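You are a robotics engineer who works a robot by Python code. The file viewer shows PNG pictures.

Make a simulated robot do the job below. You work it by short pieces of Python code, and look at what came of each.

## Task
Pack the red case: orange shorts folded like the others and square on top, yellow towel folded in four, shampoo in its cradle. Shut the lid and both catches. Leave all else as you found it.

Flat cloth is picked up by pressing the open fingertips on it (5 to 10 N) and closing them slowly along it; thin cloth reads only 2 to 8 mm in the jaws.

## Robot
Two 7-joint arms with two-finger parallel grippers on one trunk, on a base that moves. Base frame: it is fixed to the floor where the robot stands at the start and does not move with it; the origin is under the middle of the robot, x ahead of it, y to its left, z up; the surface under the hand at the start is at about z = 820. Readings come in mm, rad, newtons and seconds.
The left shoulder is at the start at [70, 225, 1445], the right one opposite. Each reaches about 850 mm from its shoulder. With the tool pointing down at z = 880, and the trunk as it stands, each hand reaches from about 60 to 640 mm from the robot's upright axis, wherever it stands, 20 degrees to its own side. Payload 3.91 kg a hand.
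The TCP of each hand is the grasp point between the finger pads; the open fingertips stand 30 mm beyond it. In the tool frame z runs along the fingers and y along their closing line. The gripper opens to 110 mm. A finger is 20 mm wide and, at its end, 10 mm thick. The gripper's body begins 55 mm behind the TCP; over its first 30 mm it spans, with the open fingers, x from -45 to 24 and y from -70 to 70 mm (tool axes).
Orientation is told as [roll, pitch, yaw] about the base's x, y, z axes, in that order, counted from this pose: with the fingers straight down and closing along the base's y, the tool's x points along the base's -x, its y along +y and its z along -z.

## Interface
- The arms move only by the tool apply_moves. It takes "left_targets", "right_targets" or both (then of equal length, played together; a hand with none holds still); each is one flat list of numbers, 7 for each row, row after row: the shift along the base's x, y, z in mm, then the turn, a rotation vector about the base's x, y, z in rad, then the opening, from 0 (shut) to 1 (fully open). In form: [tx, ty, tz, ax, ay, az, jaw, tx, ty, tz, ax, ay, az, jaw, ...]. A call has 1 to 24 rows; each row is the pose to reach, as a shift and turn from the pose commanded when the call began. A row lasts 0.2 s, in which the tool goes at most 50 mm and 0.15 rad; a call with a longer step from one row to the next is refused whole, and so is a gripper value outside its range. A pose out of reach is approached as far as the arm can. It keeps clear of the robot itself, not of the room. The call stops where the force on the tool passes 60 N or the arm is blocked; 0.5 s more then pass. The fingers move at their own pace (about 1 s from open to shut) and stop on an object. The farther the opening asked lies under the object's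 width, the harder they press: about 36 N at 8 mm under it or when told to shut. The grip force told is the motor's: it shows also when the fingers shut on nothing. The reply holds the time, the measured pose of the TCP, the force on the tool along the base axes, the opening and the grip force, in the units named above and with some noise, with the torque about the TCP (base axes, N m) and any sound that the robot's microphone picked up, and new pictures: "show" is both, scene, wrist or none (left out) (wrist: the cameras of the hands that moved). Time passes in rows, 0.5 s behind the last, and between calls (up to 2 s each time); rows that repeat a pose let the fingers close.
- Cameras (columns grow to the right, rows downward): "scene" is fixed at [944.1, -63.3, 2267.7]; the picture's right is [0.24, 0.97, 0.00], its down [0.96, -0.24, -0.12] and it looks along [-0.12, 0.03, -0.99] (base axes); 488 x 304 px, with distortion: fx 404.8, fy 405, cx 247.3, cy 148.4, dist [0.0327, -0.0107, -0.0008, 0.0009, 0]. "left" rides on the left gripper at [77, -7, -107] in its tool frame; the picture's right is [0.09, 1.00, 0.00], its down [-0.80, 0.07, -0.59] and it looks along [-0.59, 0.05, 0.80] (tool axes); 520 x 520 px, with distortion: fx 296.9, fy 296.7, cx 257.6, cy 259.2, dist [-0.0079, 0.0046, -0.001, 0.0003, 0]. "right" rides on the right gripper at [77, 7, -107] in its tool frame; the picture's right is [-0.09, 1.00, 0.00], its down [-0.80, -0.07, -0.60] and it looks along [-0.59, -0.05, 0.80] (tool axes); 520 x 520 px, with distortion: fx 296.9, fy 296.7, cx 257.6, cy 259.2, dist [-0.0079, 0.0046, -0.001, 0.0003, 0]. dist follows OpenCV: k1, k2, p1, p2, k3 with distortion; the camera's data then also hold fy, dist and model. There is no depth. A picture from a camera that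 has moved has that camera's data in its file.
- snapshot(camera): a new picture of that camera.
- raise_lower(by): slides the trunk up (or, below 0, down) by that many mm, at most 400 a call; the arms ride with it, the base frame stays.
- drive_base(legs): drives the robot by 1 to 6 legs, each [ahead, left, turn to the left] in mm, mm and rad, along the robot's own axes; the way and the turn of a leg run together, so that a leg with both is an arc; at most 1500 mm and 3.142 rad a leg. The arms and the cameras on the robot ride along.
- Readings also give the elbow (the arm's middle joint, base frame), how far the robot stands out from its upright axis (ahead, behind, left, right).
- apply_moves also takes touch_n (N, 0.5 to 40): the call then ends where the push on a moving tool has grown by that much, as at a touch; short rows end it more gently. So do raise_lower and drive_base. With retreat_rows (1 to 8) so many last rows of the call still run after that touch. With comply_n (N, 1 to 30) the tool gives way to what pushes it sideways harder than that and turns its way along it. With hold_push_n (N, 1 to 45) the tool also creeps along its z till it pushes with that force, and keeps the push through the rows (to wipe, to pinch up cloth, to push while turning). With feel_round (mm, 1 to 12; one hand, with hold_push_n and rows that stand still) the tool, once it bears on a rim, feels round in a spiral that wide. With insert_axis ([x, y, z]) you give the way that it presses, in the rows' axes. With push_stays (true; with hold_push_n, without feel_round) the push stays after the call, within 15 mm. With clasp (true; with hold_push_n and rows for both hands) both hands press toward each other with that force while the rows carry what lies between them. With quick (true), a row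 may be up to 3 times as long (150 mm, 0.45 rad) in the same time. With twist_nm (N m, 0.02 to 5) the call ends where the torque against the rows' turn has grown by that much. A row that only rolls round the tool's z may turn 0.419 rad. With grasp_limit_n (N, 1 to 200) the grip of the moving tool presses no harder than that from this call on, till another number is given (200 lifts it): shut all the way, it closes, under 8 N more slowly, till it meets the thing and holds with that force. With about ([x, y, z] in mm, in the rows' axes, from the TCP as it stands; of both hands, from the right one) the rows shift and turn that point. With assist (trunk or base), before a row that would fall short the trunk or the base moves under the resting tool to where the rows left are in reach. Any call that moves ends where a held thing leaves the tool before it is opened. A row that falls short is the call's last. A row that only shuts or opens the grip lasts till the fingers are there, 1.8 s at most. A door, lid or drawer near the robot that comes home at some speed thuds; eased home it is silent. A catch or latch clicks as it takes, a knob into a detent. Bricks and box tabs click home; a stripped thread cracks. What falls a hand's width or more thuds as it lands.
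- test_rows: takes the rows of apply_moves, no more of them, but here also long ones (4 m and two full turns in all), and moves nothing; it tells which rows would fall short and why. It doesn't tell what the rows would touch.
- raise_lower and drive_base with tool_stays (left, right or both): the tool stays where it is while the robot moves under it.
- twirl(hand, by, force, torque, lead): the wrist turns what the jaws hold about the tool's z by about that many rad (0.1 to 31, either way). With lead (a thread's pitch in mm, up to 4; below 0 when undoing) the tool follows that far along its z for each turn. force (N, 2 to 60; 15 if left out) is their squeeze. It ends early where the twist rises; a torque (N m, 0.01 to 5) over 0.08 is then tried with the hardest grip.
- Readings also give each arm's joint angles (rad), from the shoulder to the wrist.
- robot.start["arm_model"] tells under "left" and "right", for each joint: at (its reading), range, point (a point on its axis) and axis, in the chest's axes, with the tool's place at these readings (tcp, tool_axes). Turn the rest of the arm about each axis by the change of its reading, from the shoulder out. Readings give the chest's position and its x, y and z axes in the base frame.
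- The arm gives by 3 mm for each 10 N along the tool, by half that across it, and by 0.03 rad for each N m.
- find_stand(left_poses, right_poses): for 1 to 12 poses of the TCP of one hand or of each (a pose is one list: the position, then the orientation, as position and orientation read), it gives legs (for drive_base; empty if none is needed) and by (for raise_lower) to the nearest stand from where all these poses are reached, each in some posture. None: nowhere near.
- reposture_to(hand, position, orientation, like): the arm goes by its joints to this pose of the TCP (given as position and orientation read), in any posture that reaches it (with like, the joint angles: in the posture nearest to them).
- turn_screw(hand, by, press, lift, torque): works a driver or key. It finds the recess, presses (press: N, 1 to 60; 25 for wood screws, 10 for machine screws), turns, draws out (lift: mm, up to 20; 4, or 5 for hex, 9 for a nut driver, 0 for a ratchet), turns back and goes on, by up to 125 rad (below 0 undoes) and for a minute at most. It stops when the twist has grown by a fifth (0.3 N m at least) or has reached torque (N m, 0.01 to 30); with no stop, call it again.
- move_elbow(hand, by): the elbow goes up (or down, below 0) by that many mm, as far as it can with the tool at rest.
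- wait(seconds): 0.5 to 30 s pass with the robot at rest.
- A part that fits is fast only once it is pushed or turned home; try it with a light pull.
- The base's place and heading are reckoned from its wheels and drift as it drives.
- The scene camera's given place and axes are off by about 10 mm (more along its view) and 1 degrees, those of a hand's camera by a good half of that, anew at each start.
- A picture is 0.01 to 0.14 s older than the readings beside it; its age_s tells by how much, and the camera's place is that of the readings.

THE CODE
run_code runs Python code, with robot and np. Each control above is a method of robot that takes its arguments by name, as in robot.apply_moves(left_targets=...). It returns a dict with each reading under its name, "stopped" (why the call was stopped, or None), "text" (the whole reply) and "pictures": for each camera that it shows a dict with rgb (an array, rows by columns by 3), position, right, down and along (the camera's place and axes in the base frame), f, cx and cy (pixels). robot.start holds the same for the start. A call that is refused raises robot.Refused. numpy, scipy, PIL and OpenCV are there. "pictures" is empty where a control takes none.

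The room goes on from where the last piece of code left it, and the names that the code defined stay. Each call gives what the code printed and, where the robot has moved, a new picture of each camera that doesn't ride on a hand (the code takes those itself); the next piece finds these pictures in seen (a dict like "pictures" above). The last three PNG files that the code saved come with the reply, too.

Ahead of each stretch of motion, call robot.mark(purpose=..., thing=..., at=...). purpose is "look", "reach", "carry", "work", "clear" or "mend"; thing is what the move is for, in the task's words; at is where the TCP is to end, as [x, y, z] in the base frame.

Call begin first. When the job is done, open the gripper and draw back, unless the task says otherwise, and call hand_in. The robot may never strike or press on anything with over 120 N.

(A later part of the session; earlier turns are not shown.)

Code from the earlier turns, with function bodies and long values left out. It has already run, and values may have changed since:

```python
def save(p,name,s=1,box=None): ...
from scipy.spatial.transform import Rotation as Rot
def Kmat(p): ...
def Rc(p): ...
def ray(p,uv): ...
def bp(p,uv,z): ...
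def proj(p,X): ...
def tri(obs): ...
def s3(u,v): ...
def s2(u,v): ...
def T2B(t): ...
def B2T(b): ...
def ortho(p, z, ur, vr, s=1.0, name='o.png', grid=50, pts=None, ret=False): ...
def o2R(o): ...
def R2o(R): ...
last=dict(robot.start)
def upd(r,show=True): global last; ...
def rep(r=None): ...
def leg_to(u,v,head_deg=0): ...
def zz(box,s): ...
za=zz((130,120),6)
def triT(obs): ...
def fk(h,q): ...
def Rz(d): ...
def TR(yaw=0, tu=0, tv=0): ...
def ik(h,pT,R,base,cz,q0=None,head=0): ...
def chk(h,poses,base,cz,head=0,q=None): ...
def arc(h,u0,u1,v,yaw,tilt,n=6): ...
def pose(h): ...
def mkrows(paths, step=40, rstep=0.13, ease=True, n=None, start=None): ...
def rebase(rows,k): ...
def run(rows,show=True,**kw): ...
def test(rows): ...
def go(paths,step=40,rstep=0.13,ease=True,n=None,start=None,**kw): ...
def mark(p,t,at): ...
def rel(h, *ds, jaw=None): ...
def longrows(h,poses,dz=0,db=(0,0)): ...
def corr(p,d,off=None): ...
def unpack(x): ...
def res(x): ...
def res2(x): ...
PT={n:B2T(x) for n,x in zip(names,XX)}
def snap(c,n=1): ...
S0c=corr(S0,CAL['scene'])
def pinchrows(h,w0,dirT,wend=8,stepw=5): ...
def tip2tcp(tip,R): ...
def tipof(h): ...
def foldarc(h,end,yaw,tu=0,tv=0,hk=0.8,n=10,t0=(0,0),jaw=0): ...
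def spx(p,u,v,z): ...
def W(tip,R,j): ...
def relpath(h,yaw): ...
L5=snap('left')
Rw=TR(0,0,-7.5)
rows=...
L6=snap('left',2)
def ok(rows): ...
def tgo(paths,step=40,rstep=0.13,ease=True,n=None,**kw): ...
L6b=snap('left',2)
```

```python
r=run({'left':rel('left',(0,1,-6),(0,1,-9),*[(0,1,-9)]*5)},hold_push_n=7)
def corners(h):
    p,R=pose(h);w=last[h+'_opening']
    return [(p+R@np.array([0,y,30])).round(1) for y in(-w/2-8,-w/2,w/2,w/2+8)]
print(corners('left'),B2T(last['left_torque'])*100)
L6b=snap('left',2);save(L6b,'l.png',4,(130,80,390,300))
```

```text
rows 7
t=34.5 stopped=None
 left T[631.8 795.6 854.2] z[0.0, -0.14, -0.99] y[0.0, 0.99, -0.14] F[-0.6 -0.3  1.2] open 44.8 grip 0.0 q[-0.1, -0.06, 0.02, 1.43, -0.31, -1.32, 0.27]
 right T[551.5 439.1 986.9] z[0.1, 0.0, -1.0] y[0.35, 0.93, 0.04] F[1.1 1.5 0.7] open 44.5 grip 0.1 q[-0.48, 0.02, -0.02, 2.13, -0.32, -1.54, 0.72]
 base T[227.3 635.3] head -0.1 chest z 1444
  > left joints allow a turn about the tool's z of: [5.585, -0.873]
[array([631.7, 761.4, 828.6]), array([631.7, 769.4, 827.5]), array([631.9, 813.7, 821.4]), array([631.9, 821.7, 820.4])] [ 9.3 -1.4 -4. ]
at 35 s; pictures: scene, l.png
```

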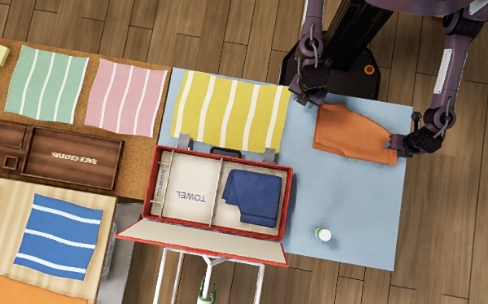

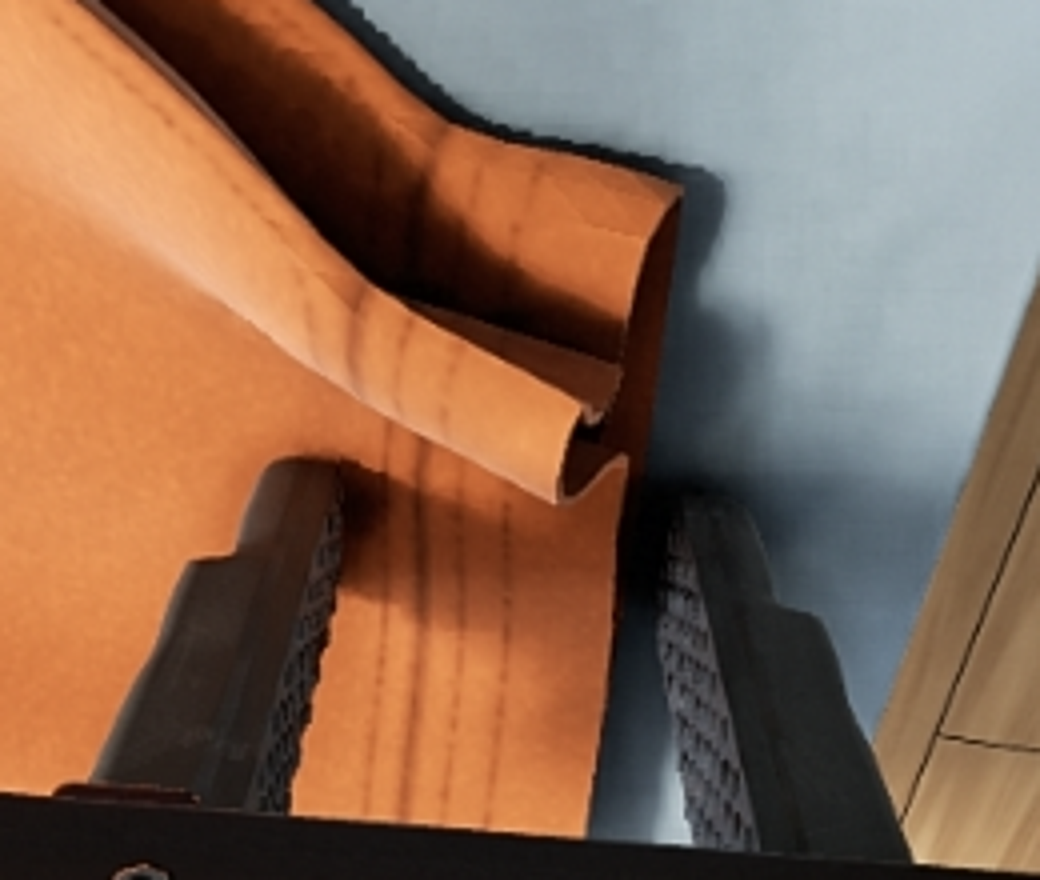

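```python
r=run({'left':rel('left',*[(0,0,0)]*5)},hold_push_n=7)
print(corners('left'),B2T(last['left_torque'])*100)
L6b=snap('left',2);save(L6b,'l.png',4,(130,80,390,300))
```

```text
rows 5
t=35.7 stopped=None
 left T[631.8 795.4 853.8] z[0.0, -0.13, -0.99] y[0.0, 0.99, -0.13] F[-1.8  0.2  7.3] open 44.8 grip 0.0 q[-0.09, -0.06, 0.01, 1.43, -0.3, -1.32, 0.27]
 right T[551.3 439.  986.8] z[0.1, 0.0, -1.0] y[0.35, 0.93, 0.04] F[1.1 1.5 0.6] open 44.5 grip 0.1 q[-0.48, 0.02, -0.02, 2.13, -0.32, -1.54, 0.72]
 base T[227.2 635.3] head -0.1 chest z 1444
  > left joints allow a turn about the tool's z of: [5.585, -0.873]
[array([631.8, 761.4, 828. ]), array([631.8, 769.3, 827. ]), array([631.9, 813.7, 821.1]), array([632. , 821.7, 820.1])] [30.5  7.6 -2. ]
at 36 s; pictures: scene, l.png
```

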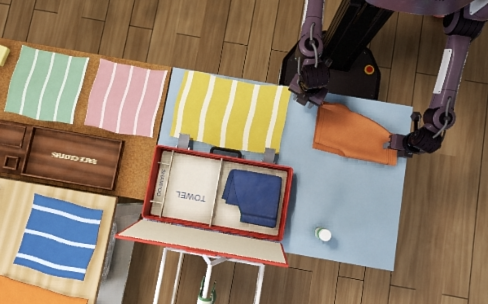

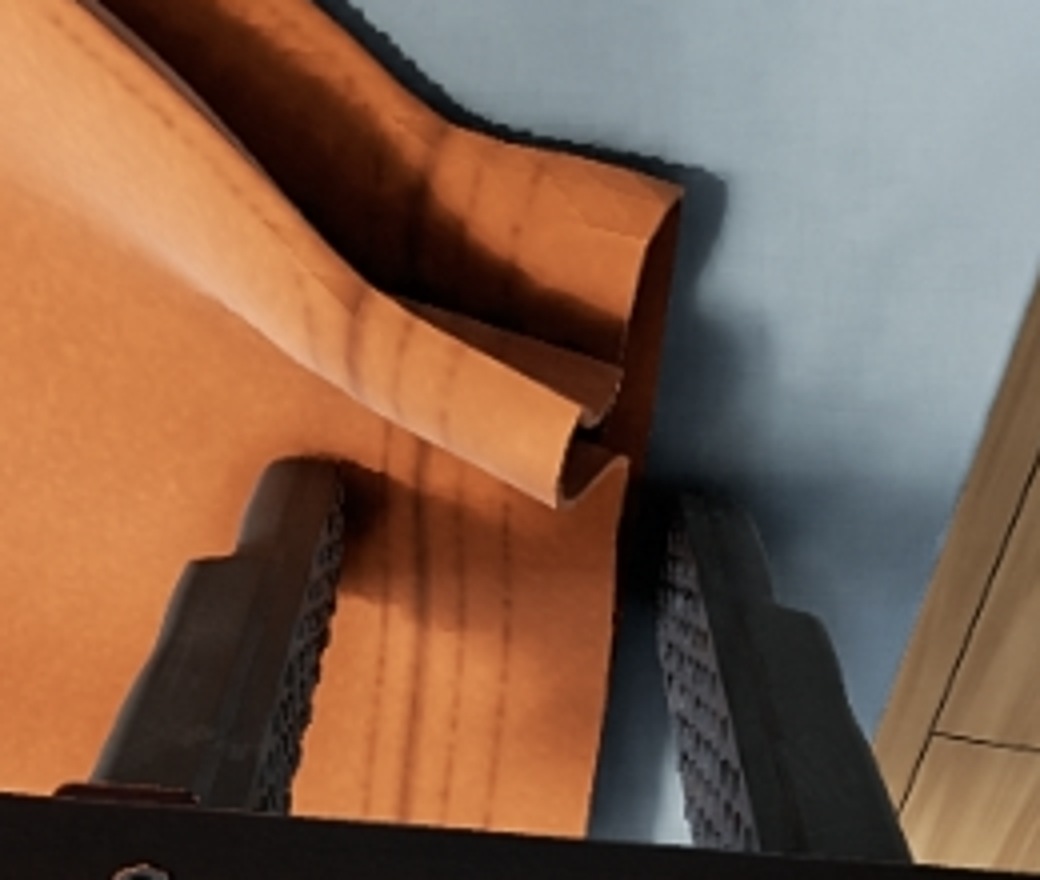

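```python
def rowsfrom(h,poses):
    p0,R_=pose(h)
    return np.array([np.r_[T2B(p-p0),T2B(Rot.from_matrix(R@R_.T).as_rotvec()),j] for p,R,j in poses])
p0,Rn=pose('left');w0=44.8
inner=p0+Rn@np.array([0,-w0/2,30]);inner[2]-=2.0
ps=[]
for w,j in [(w0,46),(w0,46),(40,40),(35.5,35.5),(31,31),(26.5,26.5),(22,22),(17.5,17.5),(13,0),(12,0),(12,0)]:
    th=min(12,np.degrees(np.arcsin(5.0/(w+8))));R=TR(0,0,-th)
    ps.append((inner-R@np.array([0,-w/2,30]),R,j/110))
rows={'left':rowsfrom('left',ps)};print(rows['left'].round(2))
mark('work','orange shorts',ps[-1][0])
r=run(rows,hold_push_n=7)
print(corners('left'),B2T(last['left_torque'])*100)
L6b=snap('left',2);save(L6b,'l.png',4,(130,80,390,300));save(L6b,'l2.png',2)
```

```text
[[ -0.4  -0.9  -1.1   0.   -0.    0.    0.4]
 [ -0.4  -0.9  -1.1   0.   -0.    0.    0.4]
 [ -1.2  -2.9  -1.1   0.   -0.    0.    0.4]
 [ -2.   -4.6  -1.1   0.   -0.    0.    0.3]
 [ -2.7  -6.3  -1.1   0.    0.    0.    0.3]
 [ -3.4  -8.   -1.1  -0.    0.    0.    0.2]
 [ -4.   -9.4  -1.1  -0.    0.    0.    0.2]
 [ -4.6 -10.7  -1.1  -0.1   0.    0.    0.2]
 [ -5.3 -12.4  -0.8  -0.1   0.    0.    0. ]
 [ -5.5 -12.9  -0.7  -0.1   0.    0.    0. ]
 [ -5.5 -12.9  -0.7  -0.1   0.    0.    0. ]]
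rows 11
t=38.2 stopped=None
 left T[632.7 781.5 853.1] z[0.0, -0.21, -0.98] y[0.0, 0.98, -0.21] F[-1.4  3.   6.6] open 8.3 grip 7.8 q[-0.09, -0.13, 0.1, 1.41, -0.36, -1.31, 0.24]
 right T[551.5 439.2 987. ] z[0.1, 0.0, -1.0] y[0.35, 0.93, 0.04] F[1.4 1.5 0.7] open 44.5 grip 0.0 q[-0.48, 0.02, -0.02, 2.13, -0.32, -1.54, 0.72]
 base T[227.3 635.3] head -0.1 chest z 1444
  > left joints allow a turn about the tool's z of: [5.585, -0.175]
[array([632.8, 763.5, 826.3]), array([632.8, 771.3, 824.6]), array([632.8, 779.4, 822.9]), array([632.8, 787.2, 821.2])] [-21.7   4.9   0. ]
at 38 s; pictures: scene, l.png, l2.png
```

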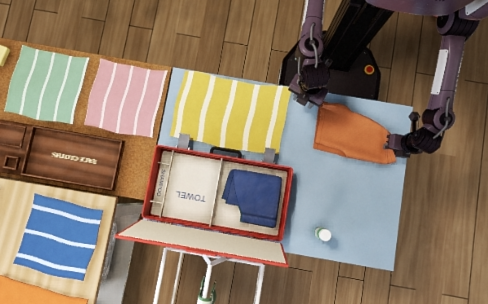

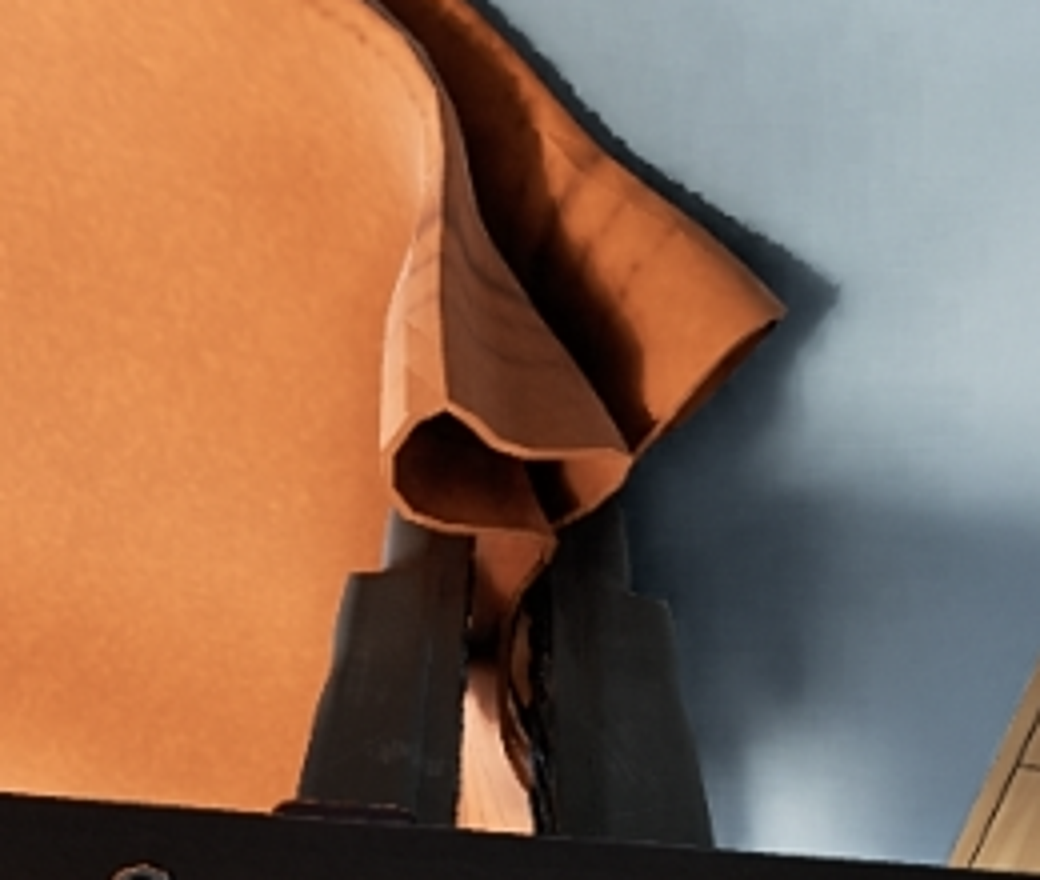

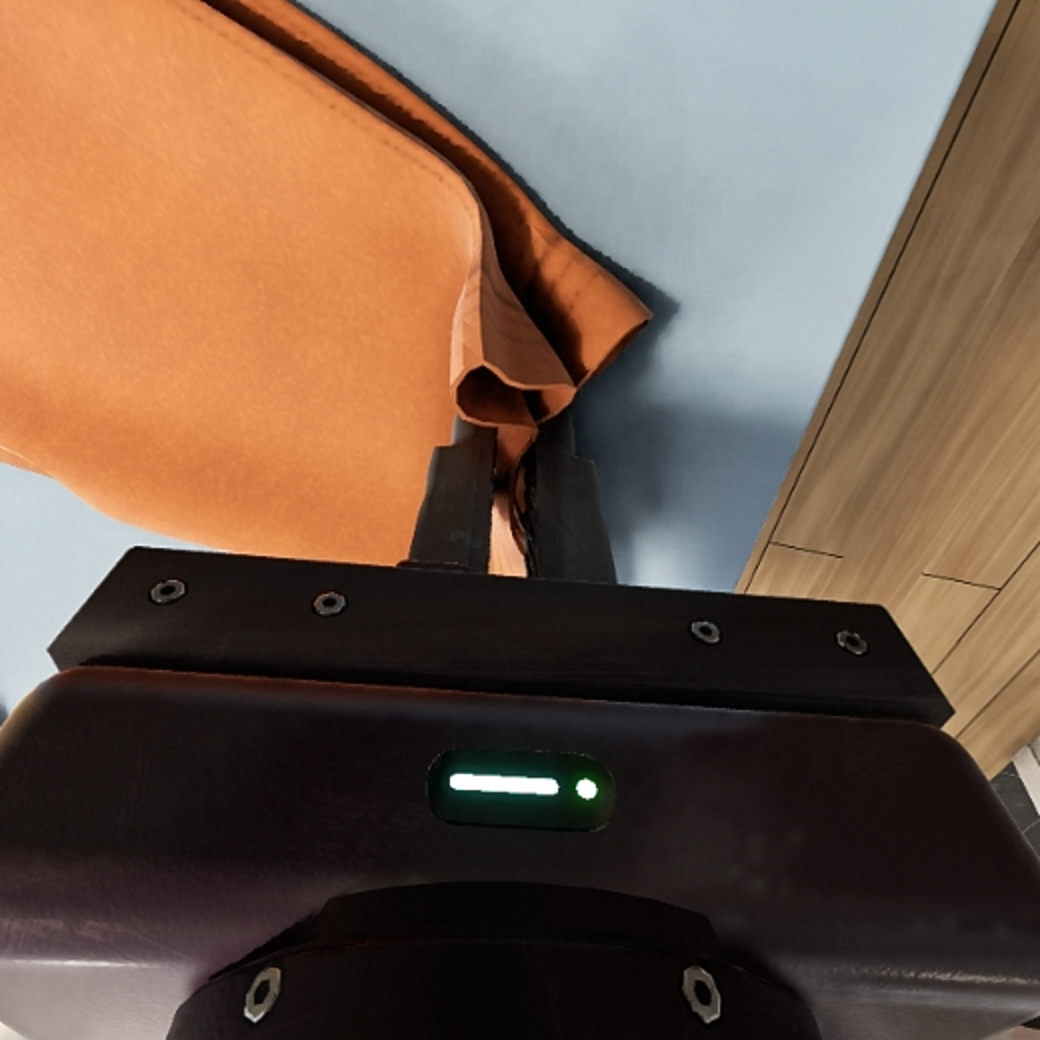

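```python
mark('carry','orange shorts',[640,755,935])
tgo({'left':[W([633,772,850],TR(0,0,-11),0),W([640,752,905],TR(3,4,-6),0)]},step=18)
L6b=snap('left',2);save(L6b,'l.png',2);S=snap('scene',3);ortho(S,828,(430,750),(430,880),3,'o.png')
```

```text
rows 7
t=39.8 stopped=None
 left T[637.2 754.3 932.6] z[0.06, -0.11, -0.99] y[-0.05, 0.99, -0.11] F[-1.5 -0.4 -1.2] open 7.4 grip 4.6 q[-0.15, -0.06, -0.13, 1.7, -0.24, -1.48, 0.41]
 right T[551.6 438.9 986.9] z[0.1, 0.01, -1.0] y[0.35, 0.93, 0.04] F[1.4 1.5 0.6] open 44.5 grip 0.1 q[-0.48, 0.02, -0.02, 2.13, -0.32, -1.54, 0.72]
 base T[227.3 635.3] head -0.1 chest z 1444
  > left joints allow a turn about the tool's z of: [5.236, -2.094]
at 40 s; pictures: scene, l.png, o.png
```

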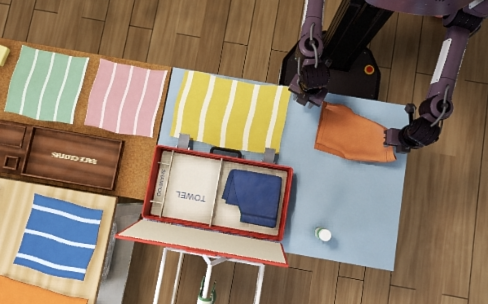

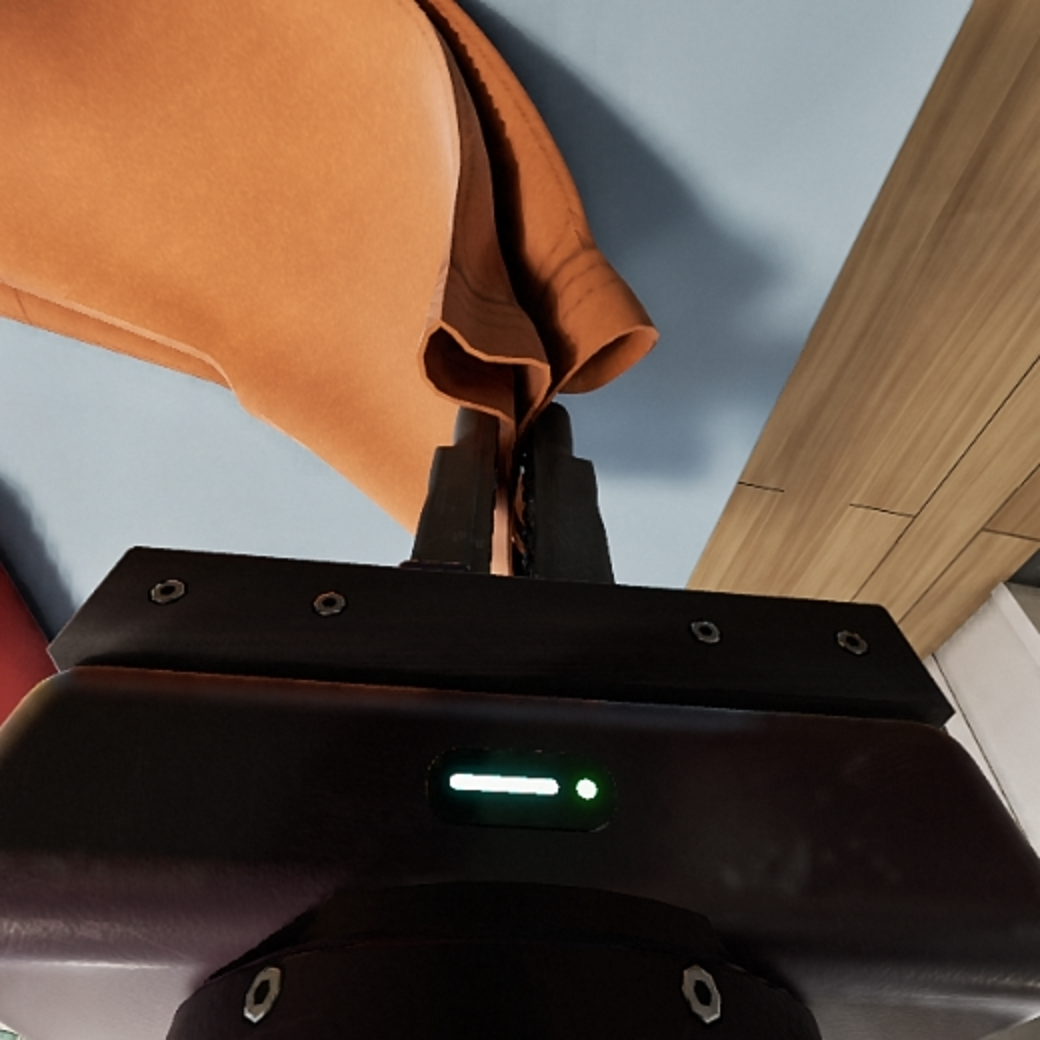

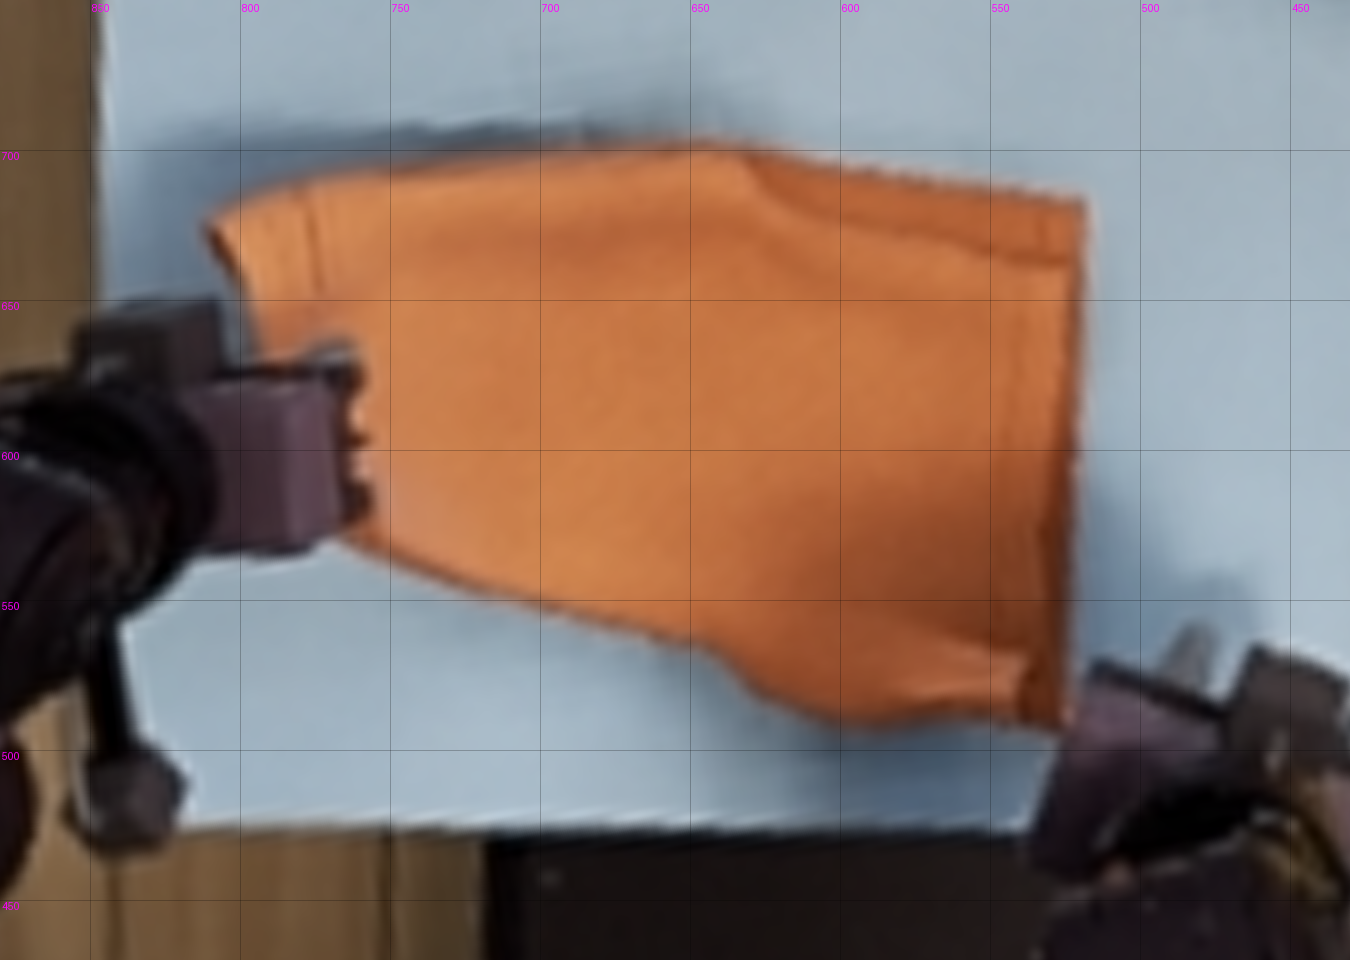

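```python
mark('carry','orange shorts',[780,690,1240])
tgo({'left':[W([660,715,1000],TR(6,10,-2),0),W([705,690,1105],TR(15,17,0),0),W([755,690,1175],TR(50,22,0),0),W([790,690,1215],TR(90,25,0),0)]},step=30,rstep=.11)
L6b=snap('left',2);save(L6b,'l.png',2);S=snap('scene',3);save(S,'s.png',4,(250,20,488,240))
```

```text
rows 21
t=44.5 stopped=None
 left T[ 778.1  689.4 1242.1] z[0.42, 0.01, -0.91] y[-0.91, 0.0, -0.42] F[-0.1  1.4  1.1] open 7.4 grip 4.6 q[0.58, 0.07, -0.61, 1.83, 0.4, -1.94, 1.8]
 right T[551.7 438.7 986.8] z[0.1, 0.0, -1.0] y[0.35, 0.93, 0.04] F[1.4 1.4 0.8] open 44.5 grip 0.0 q[-0.49, 0.02, -0.02, 2.13, -0.32, -1.54, 0.72]
 base T[227.3 635.3] head -0.1 chest z 1444
  > left joints allow a turn about the tool's z of: [1.571, -1.396]
at 47 s; pictures: scene, l.png, s.png
```

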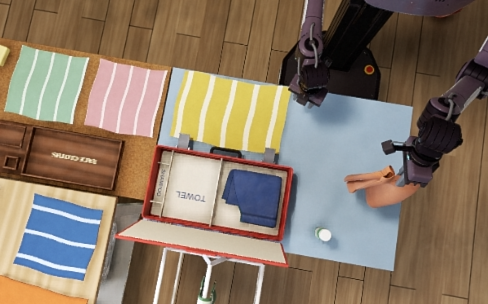

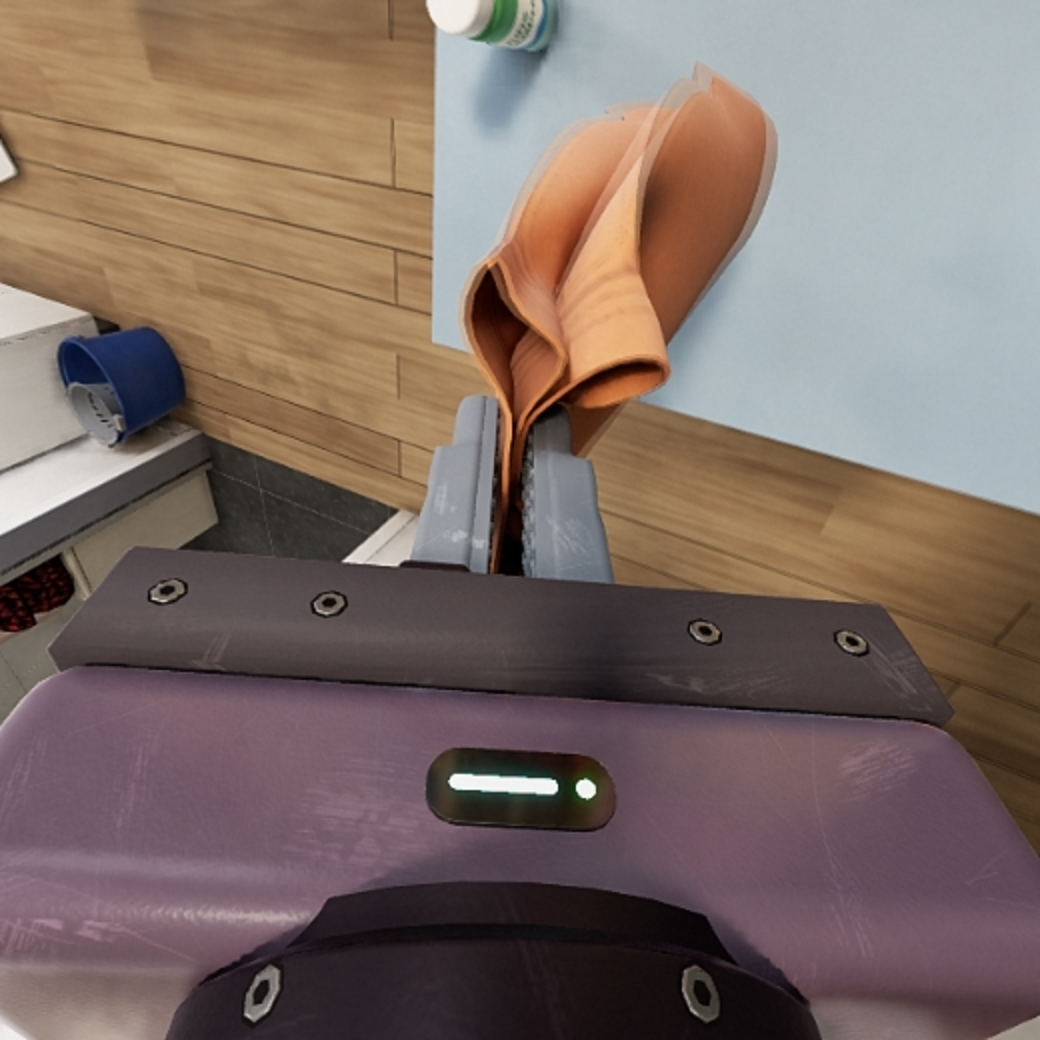

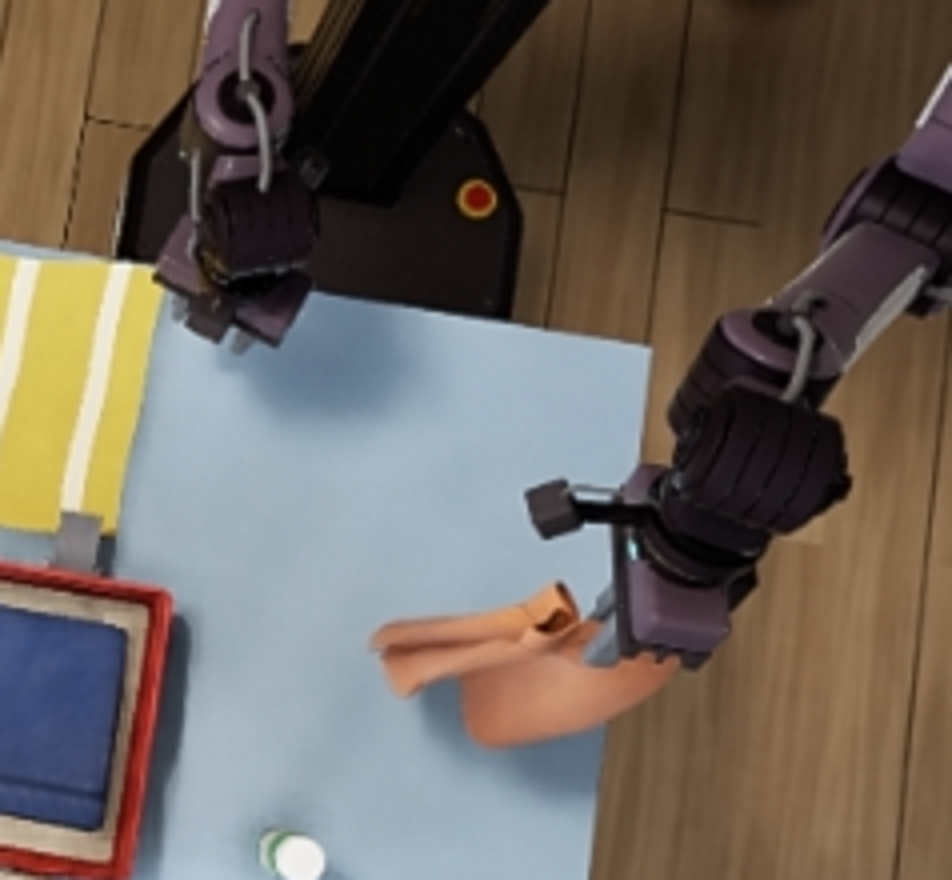

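```python
L7=snap('left',1);save(L7,'l.png',4,(200,0,440,260));S=snap('scene',1);ortho(S,960,(650,950),(480,850),3,'o.png')
print(robot.snapshot(camera='scene')['text'][:200])
```

```text
taken
at 48 s; pictures: l.png, o.png
```

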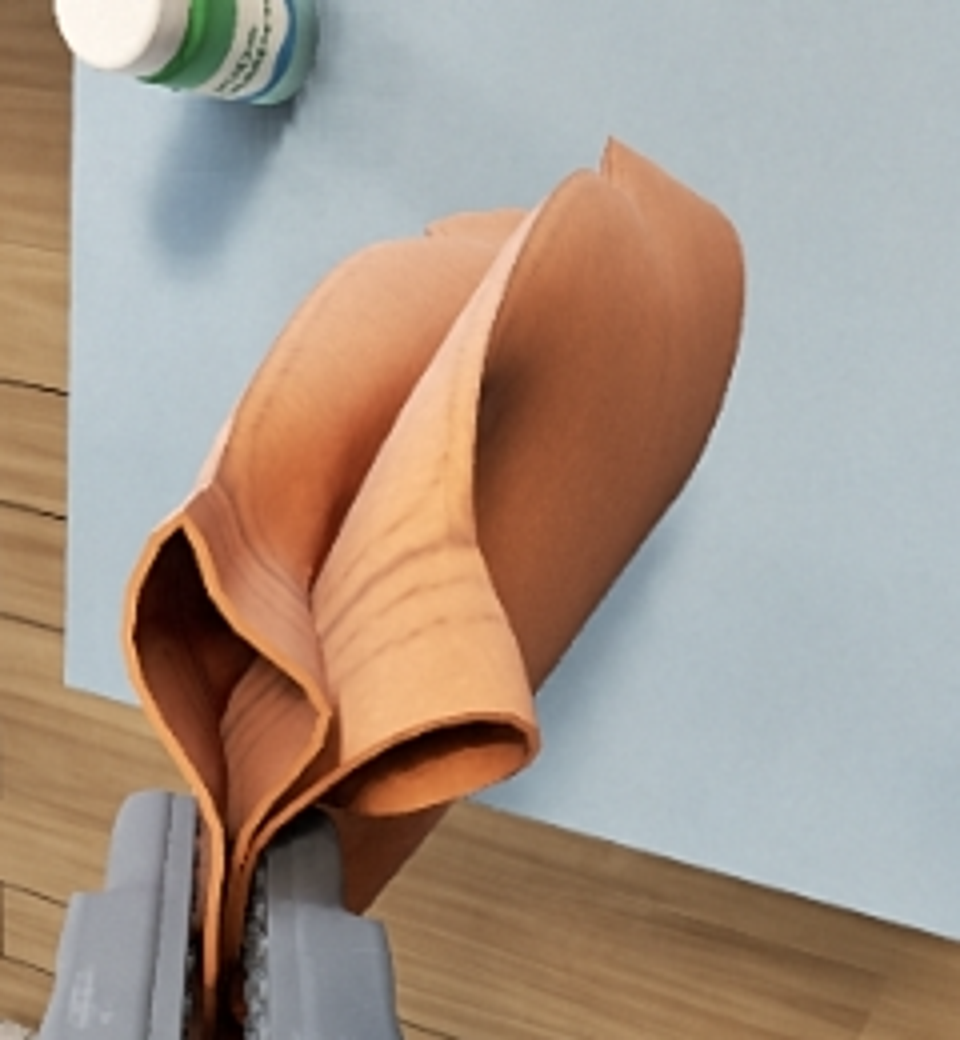

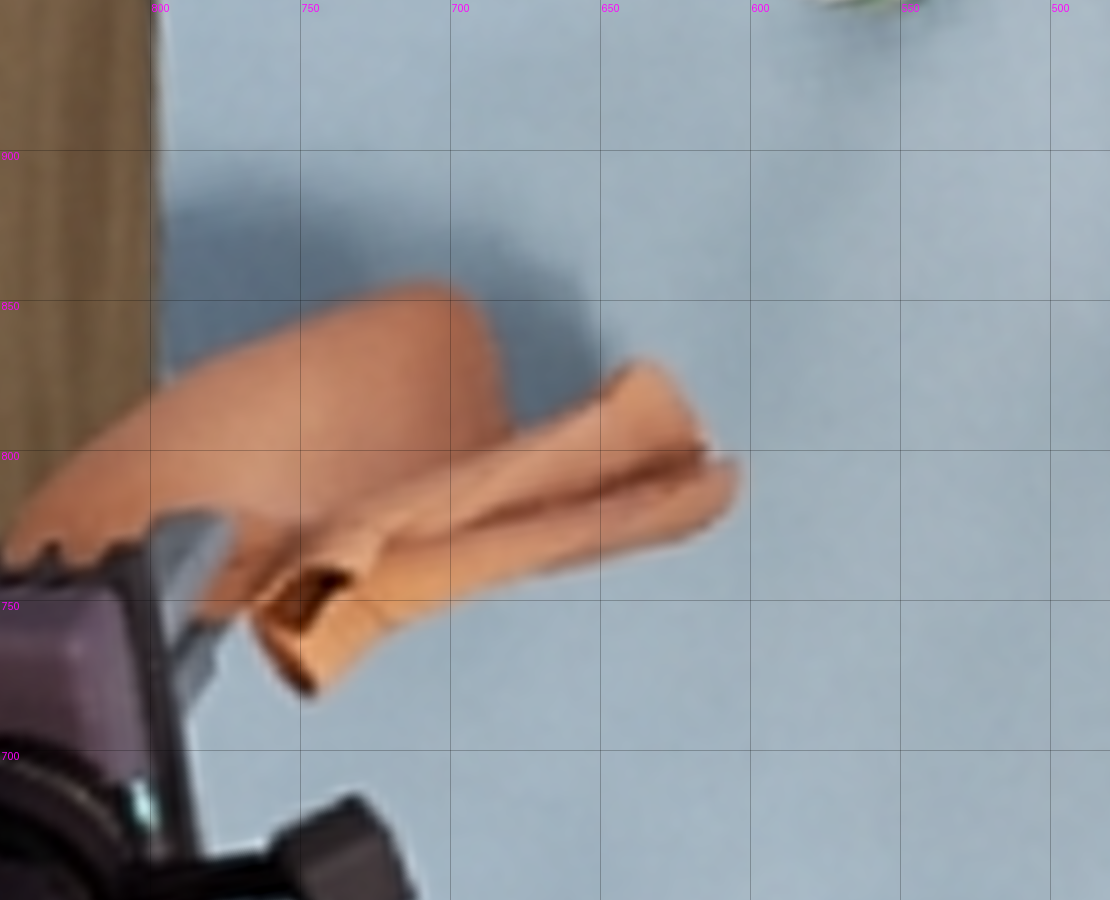

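```python
zl=zz((200,0),4)
print('hem corner',triT([(L7,zl(612,137)),(S,spx(S,797,605,960))]),triT([(L7,zl(428,232)),(S,spx(S,830,635,960))]))
for base,cz in(((305,300),1445),((305,300),1380)):
    print(base,cz)
    chk('left',[([868,355,1242],TR(90,25)),([950,355,1215],TR(90,5)),([950,355,1160],TR(90,0)),([790,355,1060],TR(90,15)),([860,355,1010],TR(90,0)),([935,355,905],TR(90,-12)),([965,355,900],TR(90,0))],base,cz)
```

```text
hem corner (array([801.8, 599.1, 996.5]), [array([ 3. , -2.8]), array([0.6, 0.8])]) (array([ 834.4,  621.1, 1024.8]), [array([ 1.8, -2.5]), array([0.6, 0.5])])
(305, 300) 1445
l [868, 355, 1242] err 0.0 0.000 [0.57, 0.02, -0.55, 1.78, 0.28, -1.9, 1.86] elbow [ 553.  524. 1203.]
l [950, 355, 1215] err 0.0 0.000 [0.89, -0.2, -0.32, 1.08, 0.29, -1.92, 1.66] elbow [ 617.  464. 1277.]
l [950, 355, 1160] err 0.0 0.000 [0.89, -0.22, -0.28, 0.92, 0.3, -1.84, 1.62] elbow [ 615.  458. 1277.]
l [790, 355, 1060] err 0.0 0.000 [0.21, 0.09, -0.65, 1.75, 0.45, -1.66, 1.77] elbow [ 454.  544. 1156.]
l [860, 355, 1010] err 0.0 0.000 [0.45, -0.16, -0.37, 1.18, 0.28, -1.66, 1.69] elbow [ 523.  475. 1189.]
l [935, 355, 905] err 41.4 0.080 [0.95, -0.24, -0.1, 0.12, -0.0, -1.22, 1.83] elbow [ 626.  456. 1295.]
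l [965, 355, 900] err 37.7 0.066 [0.95, -0.24, -0.17, 0.12, -0.0, -1.03, 1.86] elbow [ 624.  456. 1292.]
(305, 300) 1380
l [868, 355, 1242] err 8.0 0.027 [0.64, -0.09, -0.41, 1.78, 0.0, -1.99, 1.99] elbow [ 571.  493. 1154.]
l [950, 355, 1215] err 9.3 0.014 [1.0, -0.24, -0.18, 1.07, 0.0, -1.99, 1.87] elbow [ 631.  454. 1240.]
l [950, 355, 1160] err 0.0 0.000 [0.96, -0.22, -0.25, 0.98, 0.21, -1.97, 1.7] elbow [ 627.  458. 1231.]
l [790, 355, 1060] err 0.0 0.000 [0.27, 0.08, -0.6, 1.87, 0.26, -1.84, 1.92] elbow [ 472.  541. 1096.]
l [860, 355, 1010] err 0.0 0.000 [0.49, -0.13, -0.4, 1.32, 0.3, -1.84, 1.7] elbow [ 533.  481. 1128.]
l [935, 355, 905] err 18.8 0.038 [1.04, -0.25, -0.08, 0.12, -0.0, -1.35, 1.84] elbow [ 638.  453. 1253.]
l [965, 355, 900] err 13.6 0.026 [1.04, -0.25, -0.14, 0.12, -0.0, -1.16, 1.86] elbow [ 636.  452. 1251.]
at 48 s; pictures: none, as the robot has not moved
```

```python
mark('carry','orange shorts',[886,360,1242])
upd(robot.drive_base(legs=[leg_to(335,305)]))
L7=snap('left',1);save(L7,'l.png',2);S=snap('scene',1);ortho(S,900,(650,1100),(100,560),2.5,'o.png')
R7=snap('right',2);save(R7,'r.png',2)
```

```text
t=50.1 stopped=None
 left T[ 887.3  362.4 1242.1] z[0.42, 0.01, -0.91] y[-0.91, -0.01, -0.42] F[-1.3  0.8  0.3] open 7.4 grip 5.0 q[0.58, 0.08, -0.61, 1.83, 0.4, -1.93, 1.8]
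 right T[663.7 108.9 987.5] z[0.1, 0.0, -1.0] y[0.34, 0.94, 0.04] F[ 2.  -1.2  1.1] open 44.5 grip 0.0 q[-0.49, 0.02, -0.02, 2.14, -0.32, -1.54, 0.72]
 base T[338.2 298.2] head 0.6 chest z 1444
at 53 s; pictures: scene, l.png, o.png, r.png
```

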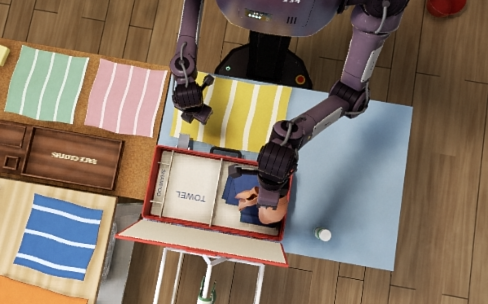

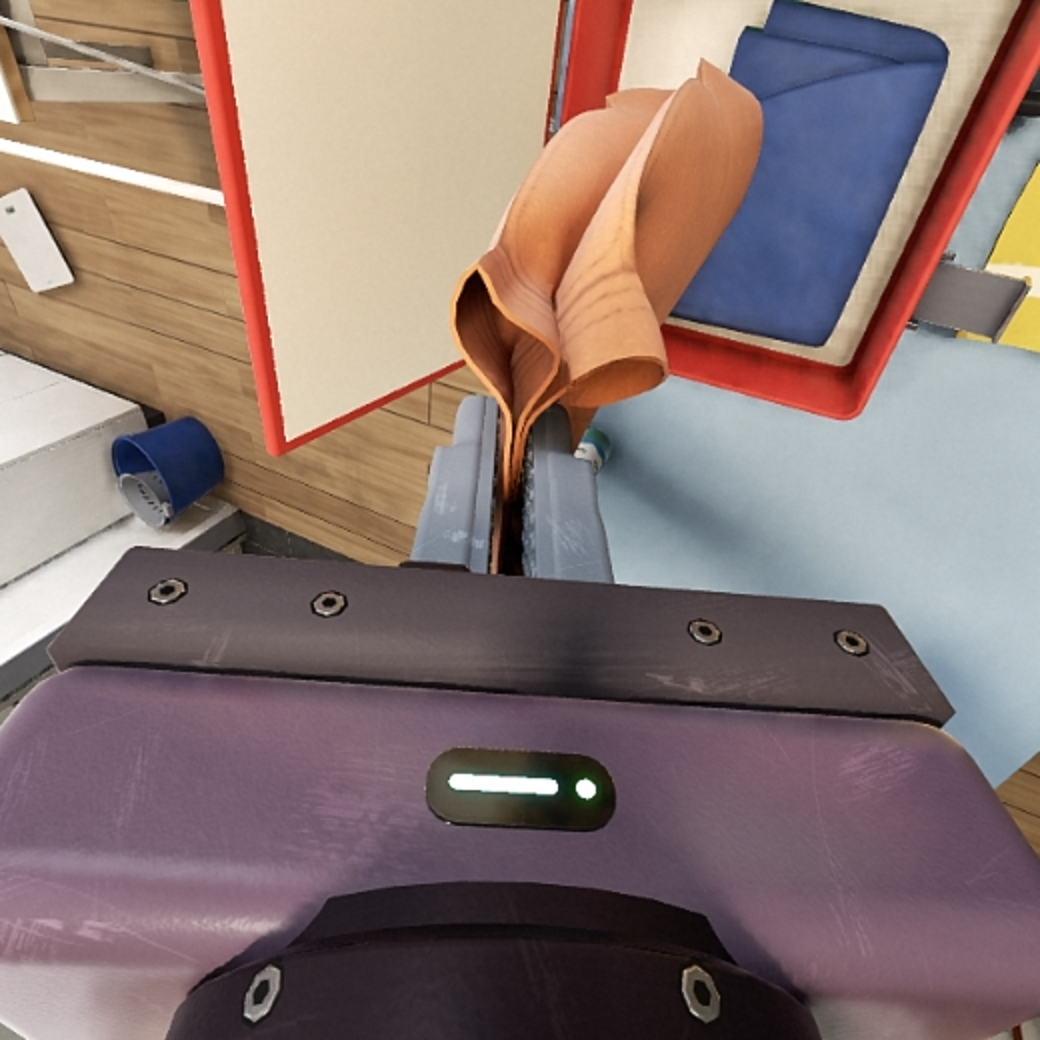

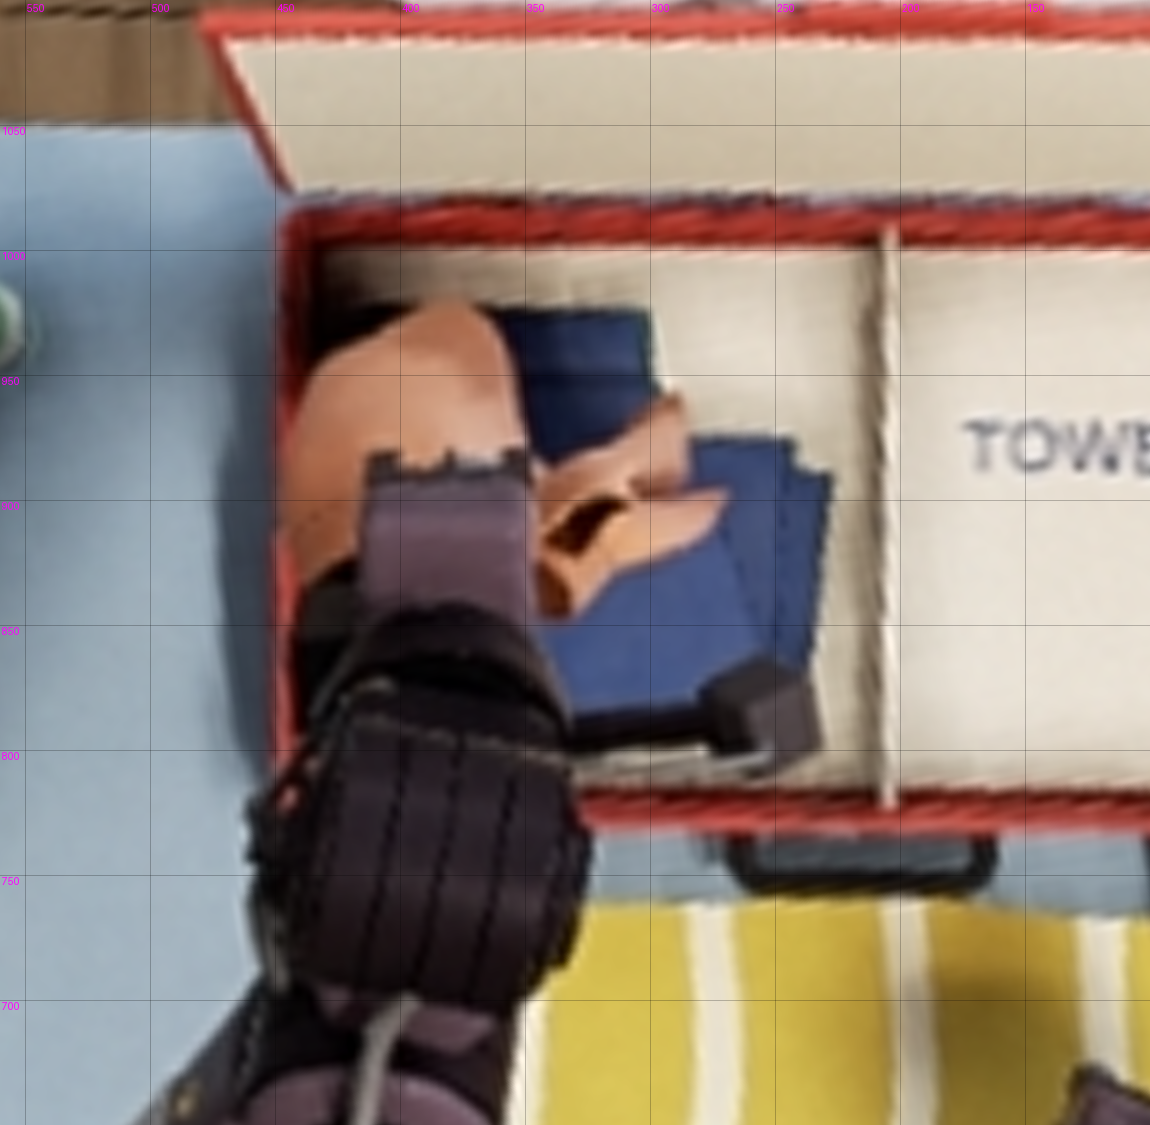

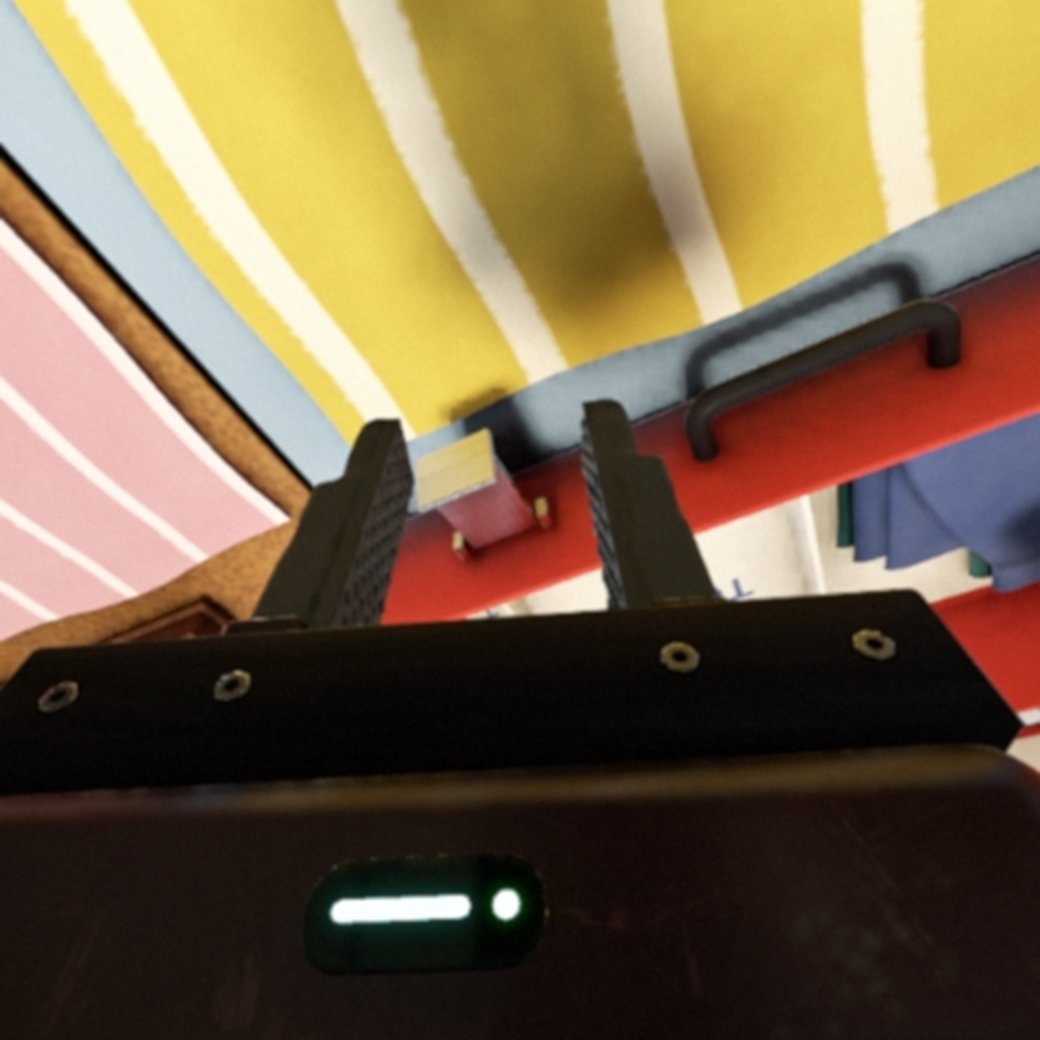

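```python
def cmpT(p,uv,ref): x=B2T(bp(p,uv,ref[2])); print(x,'ref',np.array(ref),'d',(x-ref)[:2])
cmpT(L7,s2(744,27),PT['st1']);cmpT(L7,s2(1030,280),PT['catchL2']);cmpT(L7,s2(997,343),PT['catchL1']);cmpT(L7,s2(858,420),PT['caseFL'])
cmpT(R7,s2(497,483),PT['catchR1']);cmpT(R7,s2(420,511),PT['catchR2'])
print('lid corner',triT([(L7,s2(277,457)),(S0c,za(947,882))]))
mark('carry','orange shorts',[940,358,1185])
tgo({'left':[W([925,360,1195],TR(90,10),0),W([940,358,1155],TR(90,0),0)]},step=18,rstep=.07)
L7=snap('left',1);save(L7,'l.png',2);S=snap('scene',1);ortho(S,900,(650,1100),(100,560),2.5,'o.png')
R7=snap('right',1);save(R7,'r.png',5,(370,150,520,320))
```

```text
[928.6 245.4 841.4] ref [926.4 239.9 841.4] d [2.3 5.4]
[722.5 346.8 895.4] ref [717.7 345.7 895.4] d [4.9 1.1]
[720.4 383.2 897.3] ref [717.6 380.3 897.3] d [2.8 2.9]
[772.8 448.4 908.3] ref [773.  445.9 908.3] d [-0.2  2.6]
[720.1  83.4 897.8] ref [716.1  82.4 897.8] d [4. 1.]
[719.   48.4 896.6] ref [715.1  46.6 896.6] d [3.9 1.8]
lid corner (array([1055. ,  450.1, 1157.9]), [array([-1.6, -2.3]), array([ 0.9, -0.5])])
rows 8
t=56.7 stopped=None
 left T[ 941.2  356.  1184.6] z[0.0, 0.0, -1.0] y[-1.0, -0.0, -0.0] F[-1.   0.  -0.4] open 7.4 grip 4.1 q[0.74, -0.22, -0.24, 1.24, 0.01, -2.0, 1.87]
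 right T[664.8 106.4 986.7] z[0.1, 0.01, -1.0] y[0.34, 0.94, 0.04] F[ 2.5 -0.7  1.3] open 44.5 grip 0.0 q[-0.49, 0.02, -0.02, 2.14, -0.32, -1.54, 0.72]
 base T[338.3 298. ] head 0.6 chest z 1444
  > left joints allow a turn about the tool's z of: [0.524, -1.396]
at 59 s; pictures: scene, l.png, o.png, r.png
```

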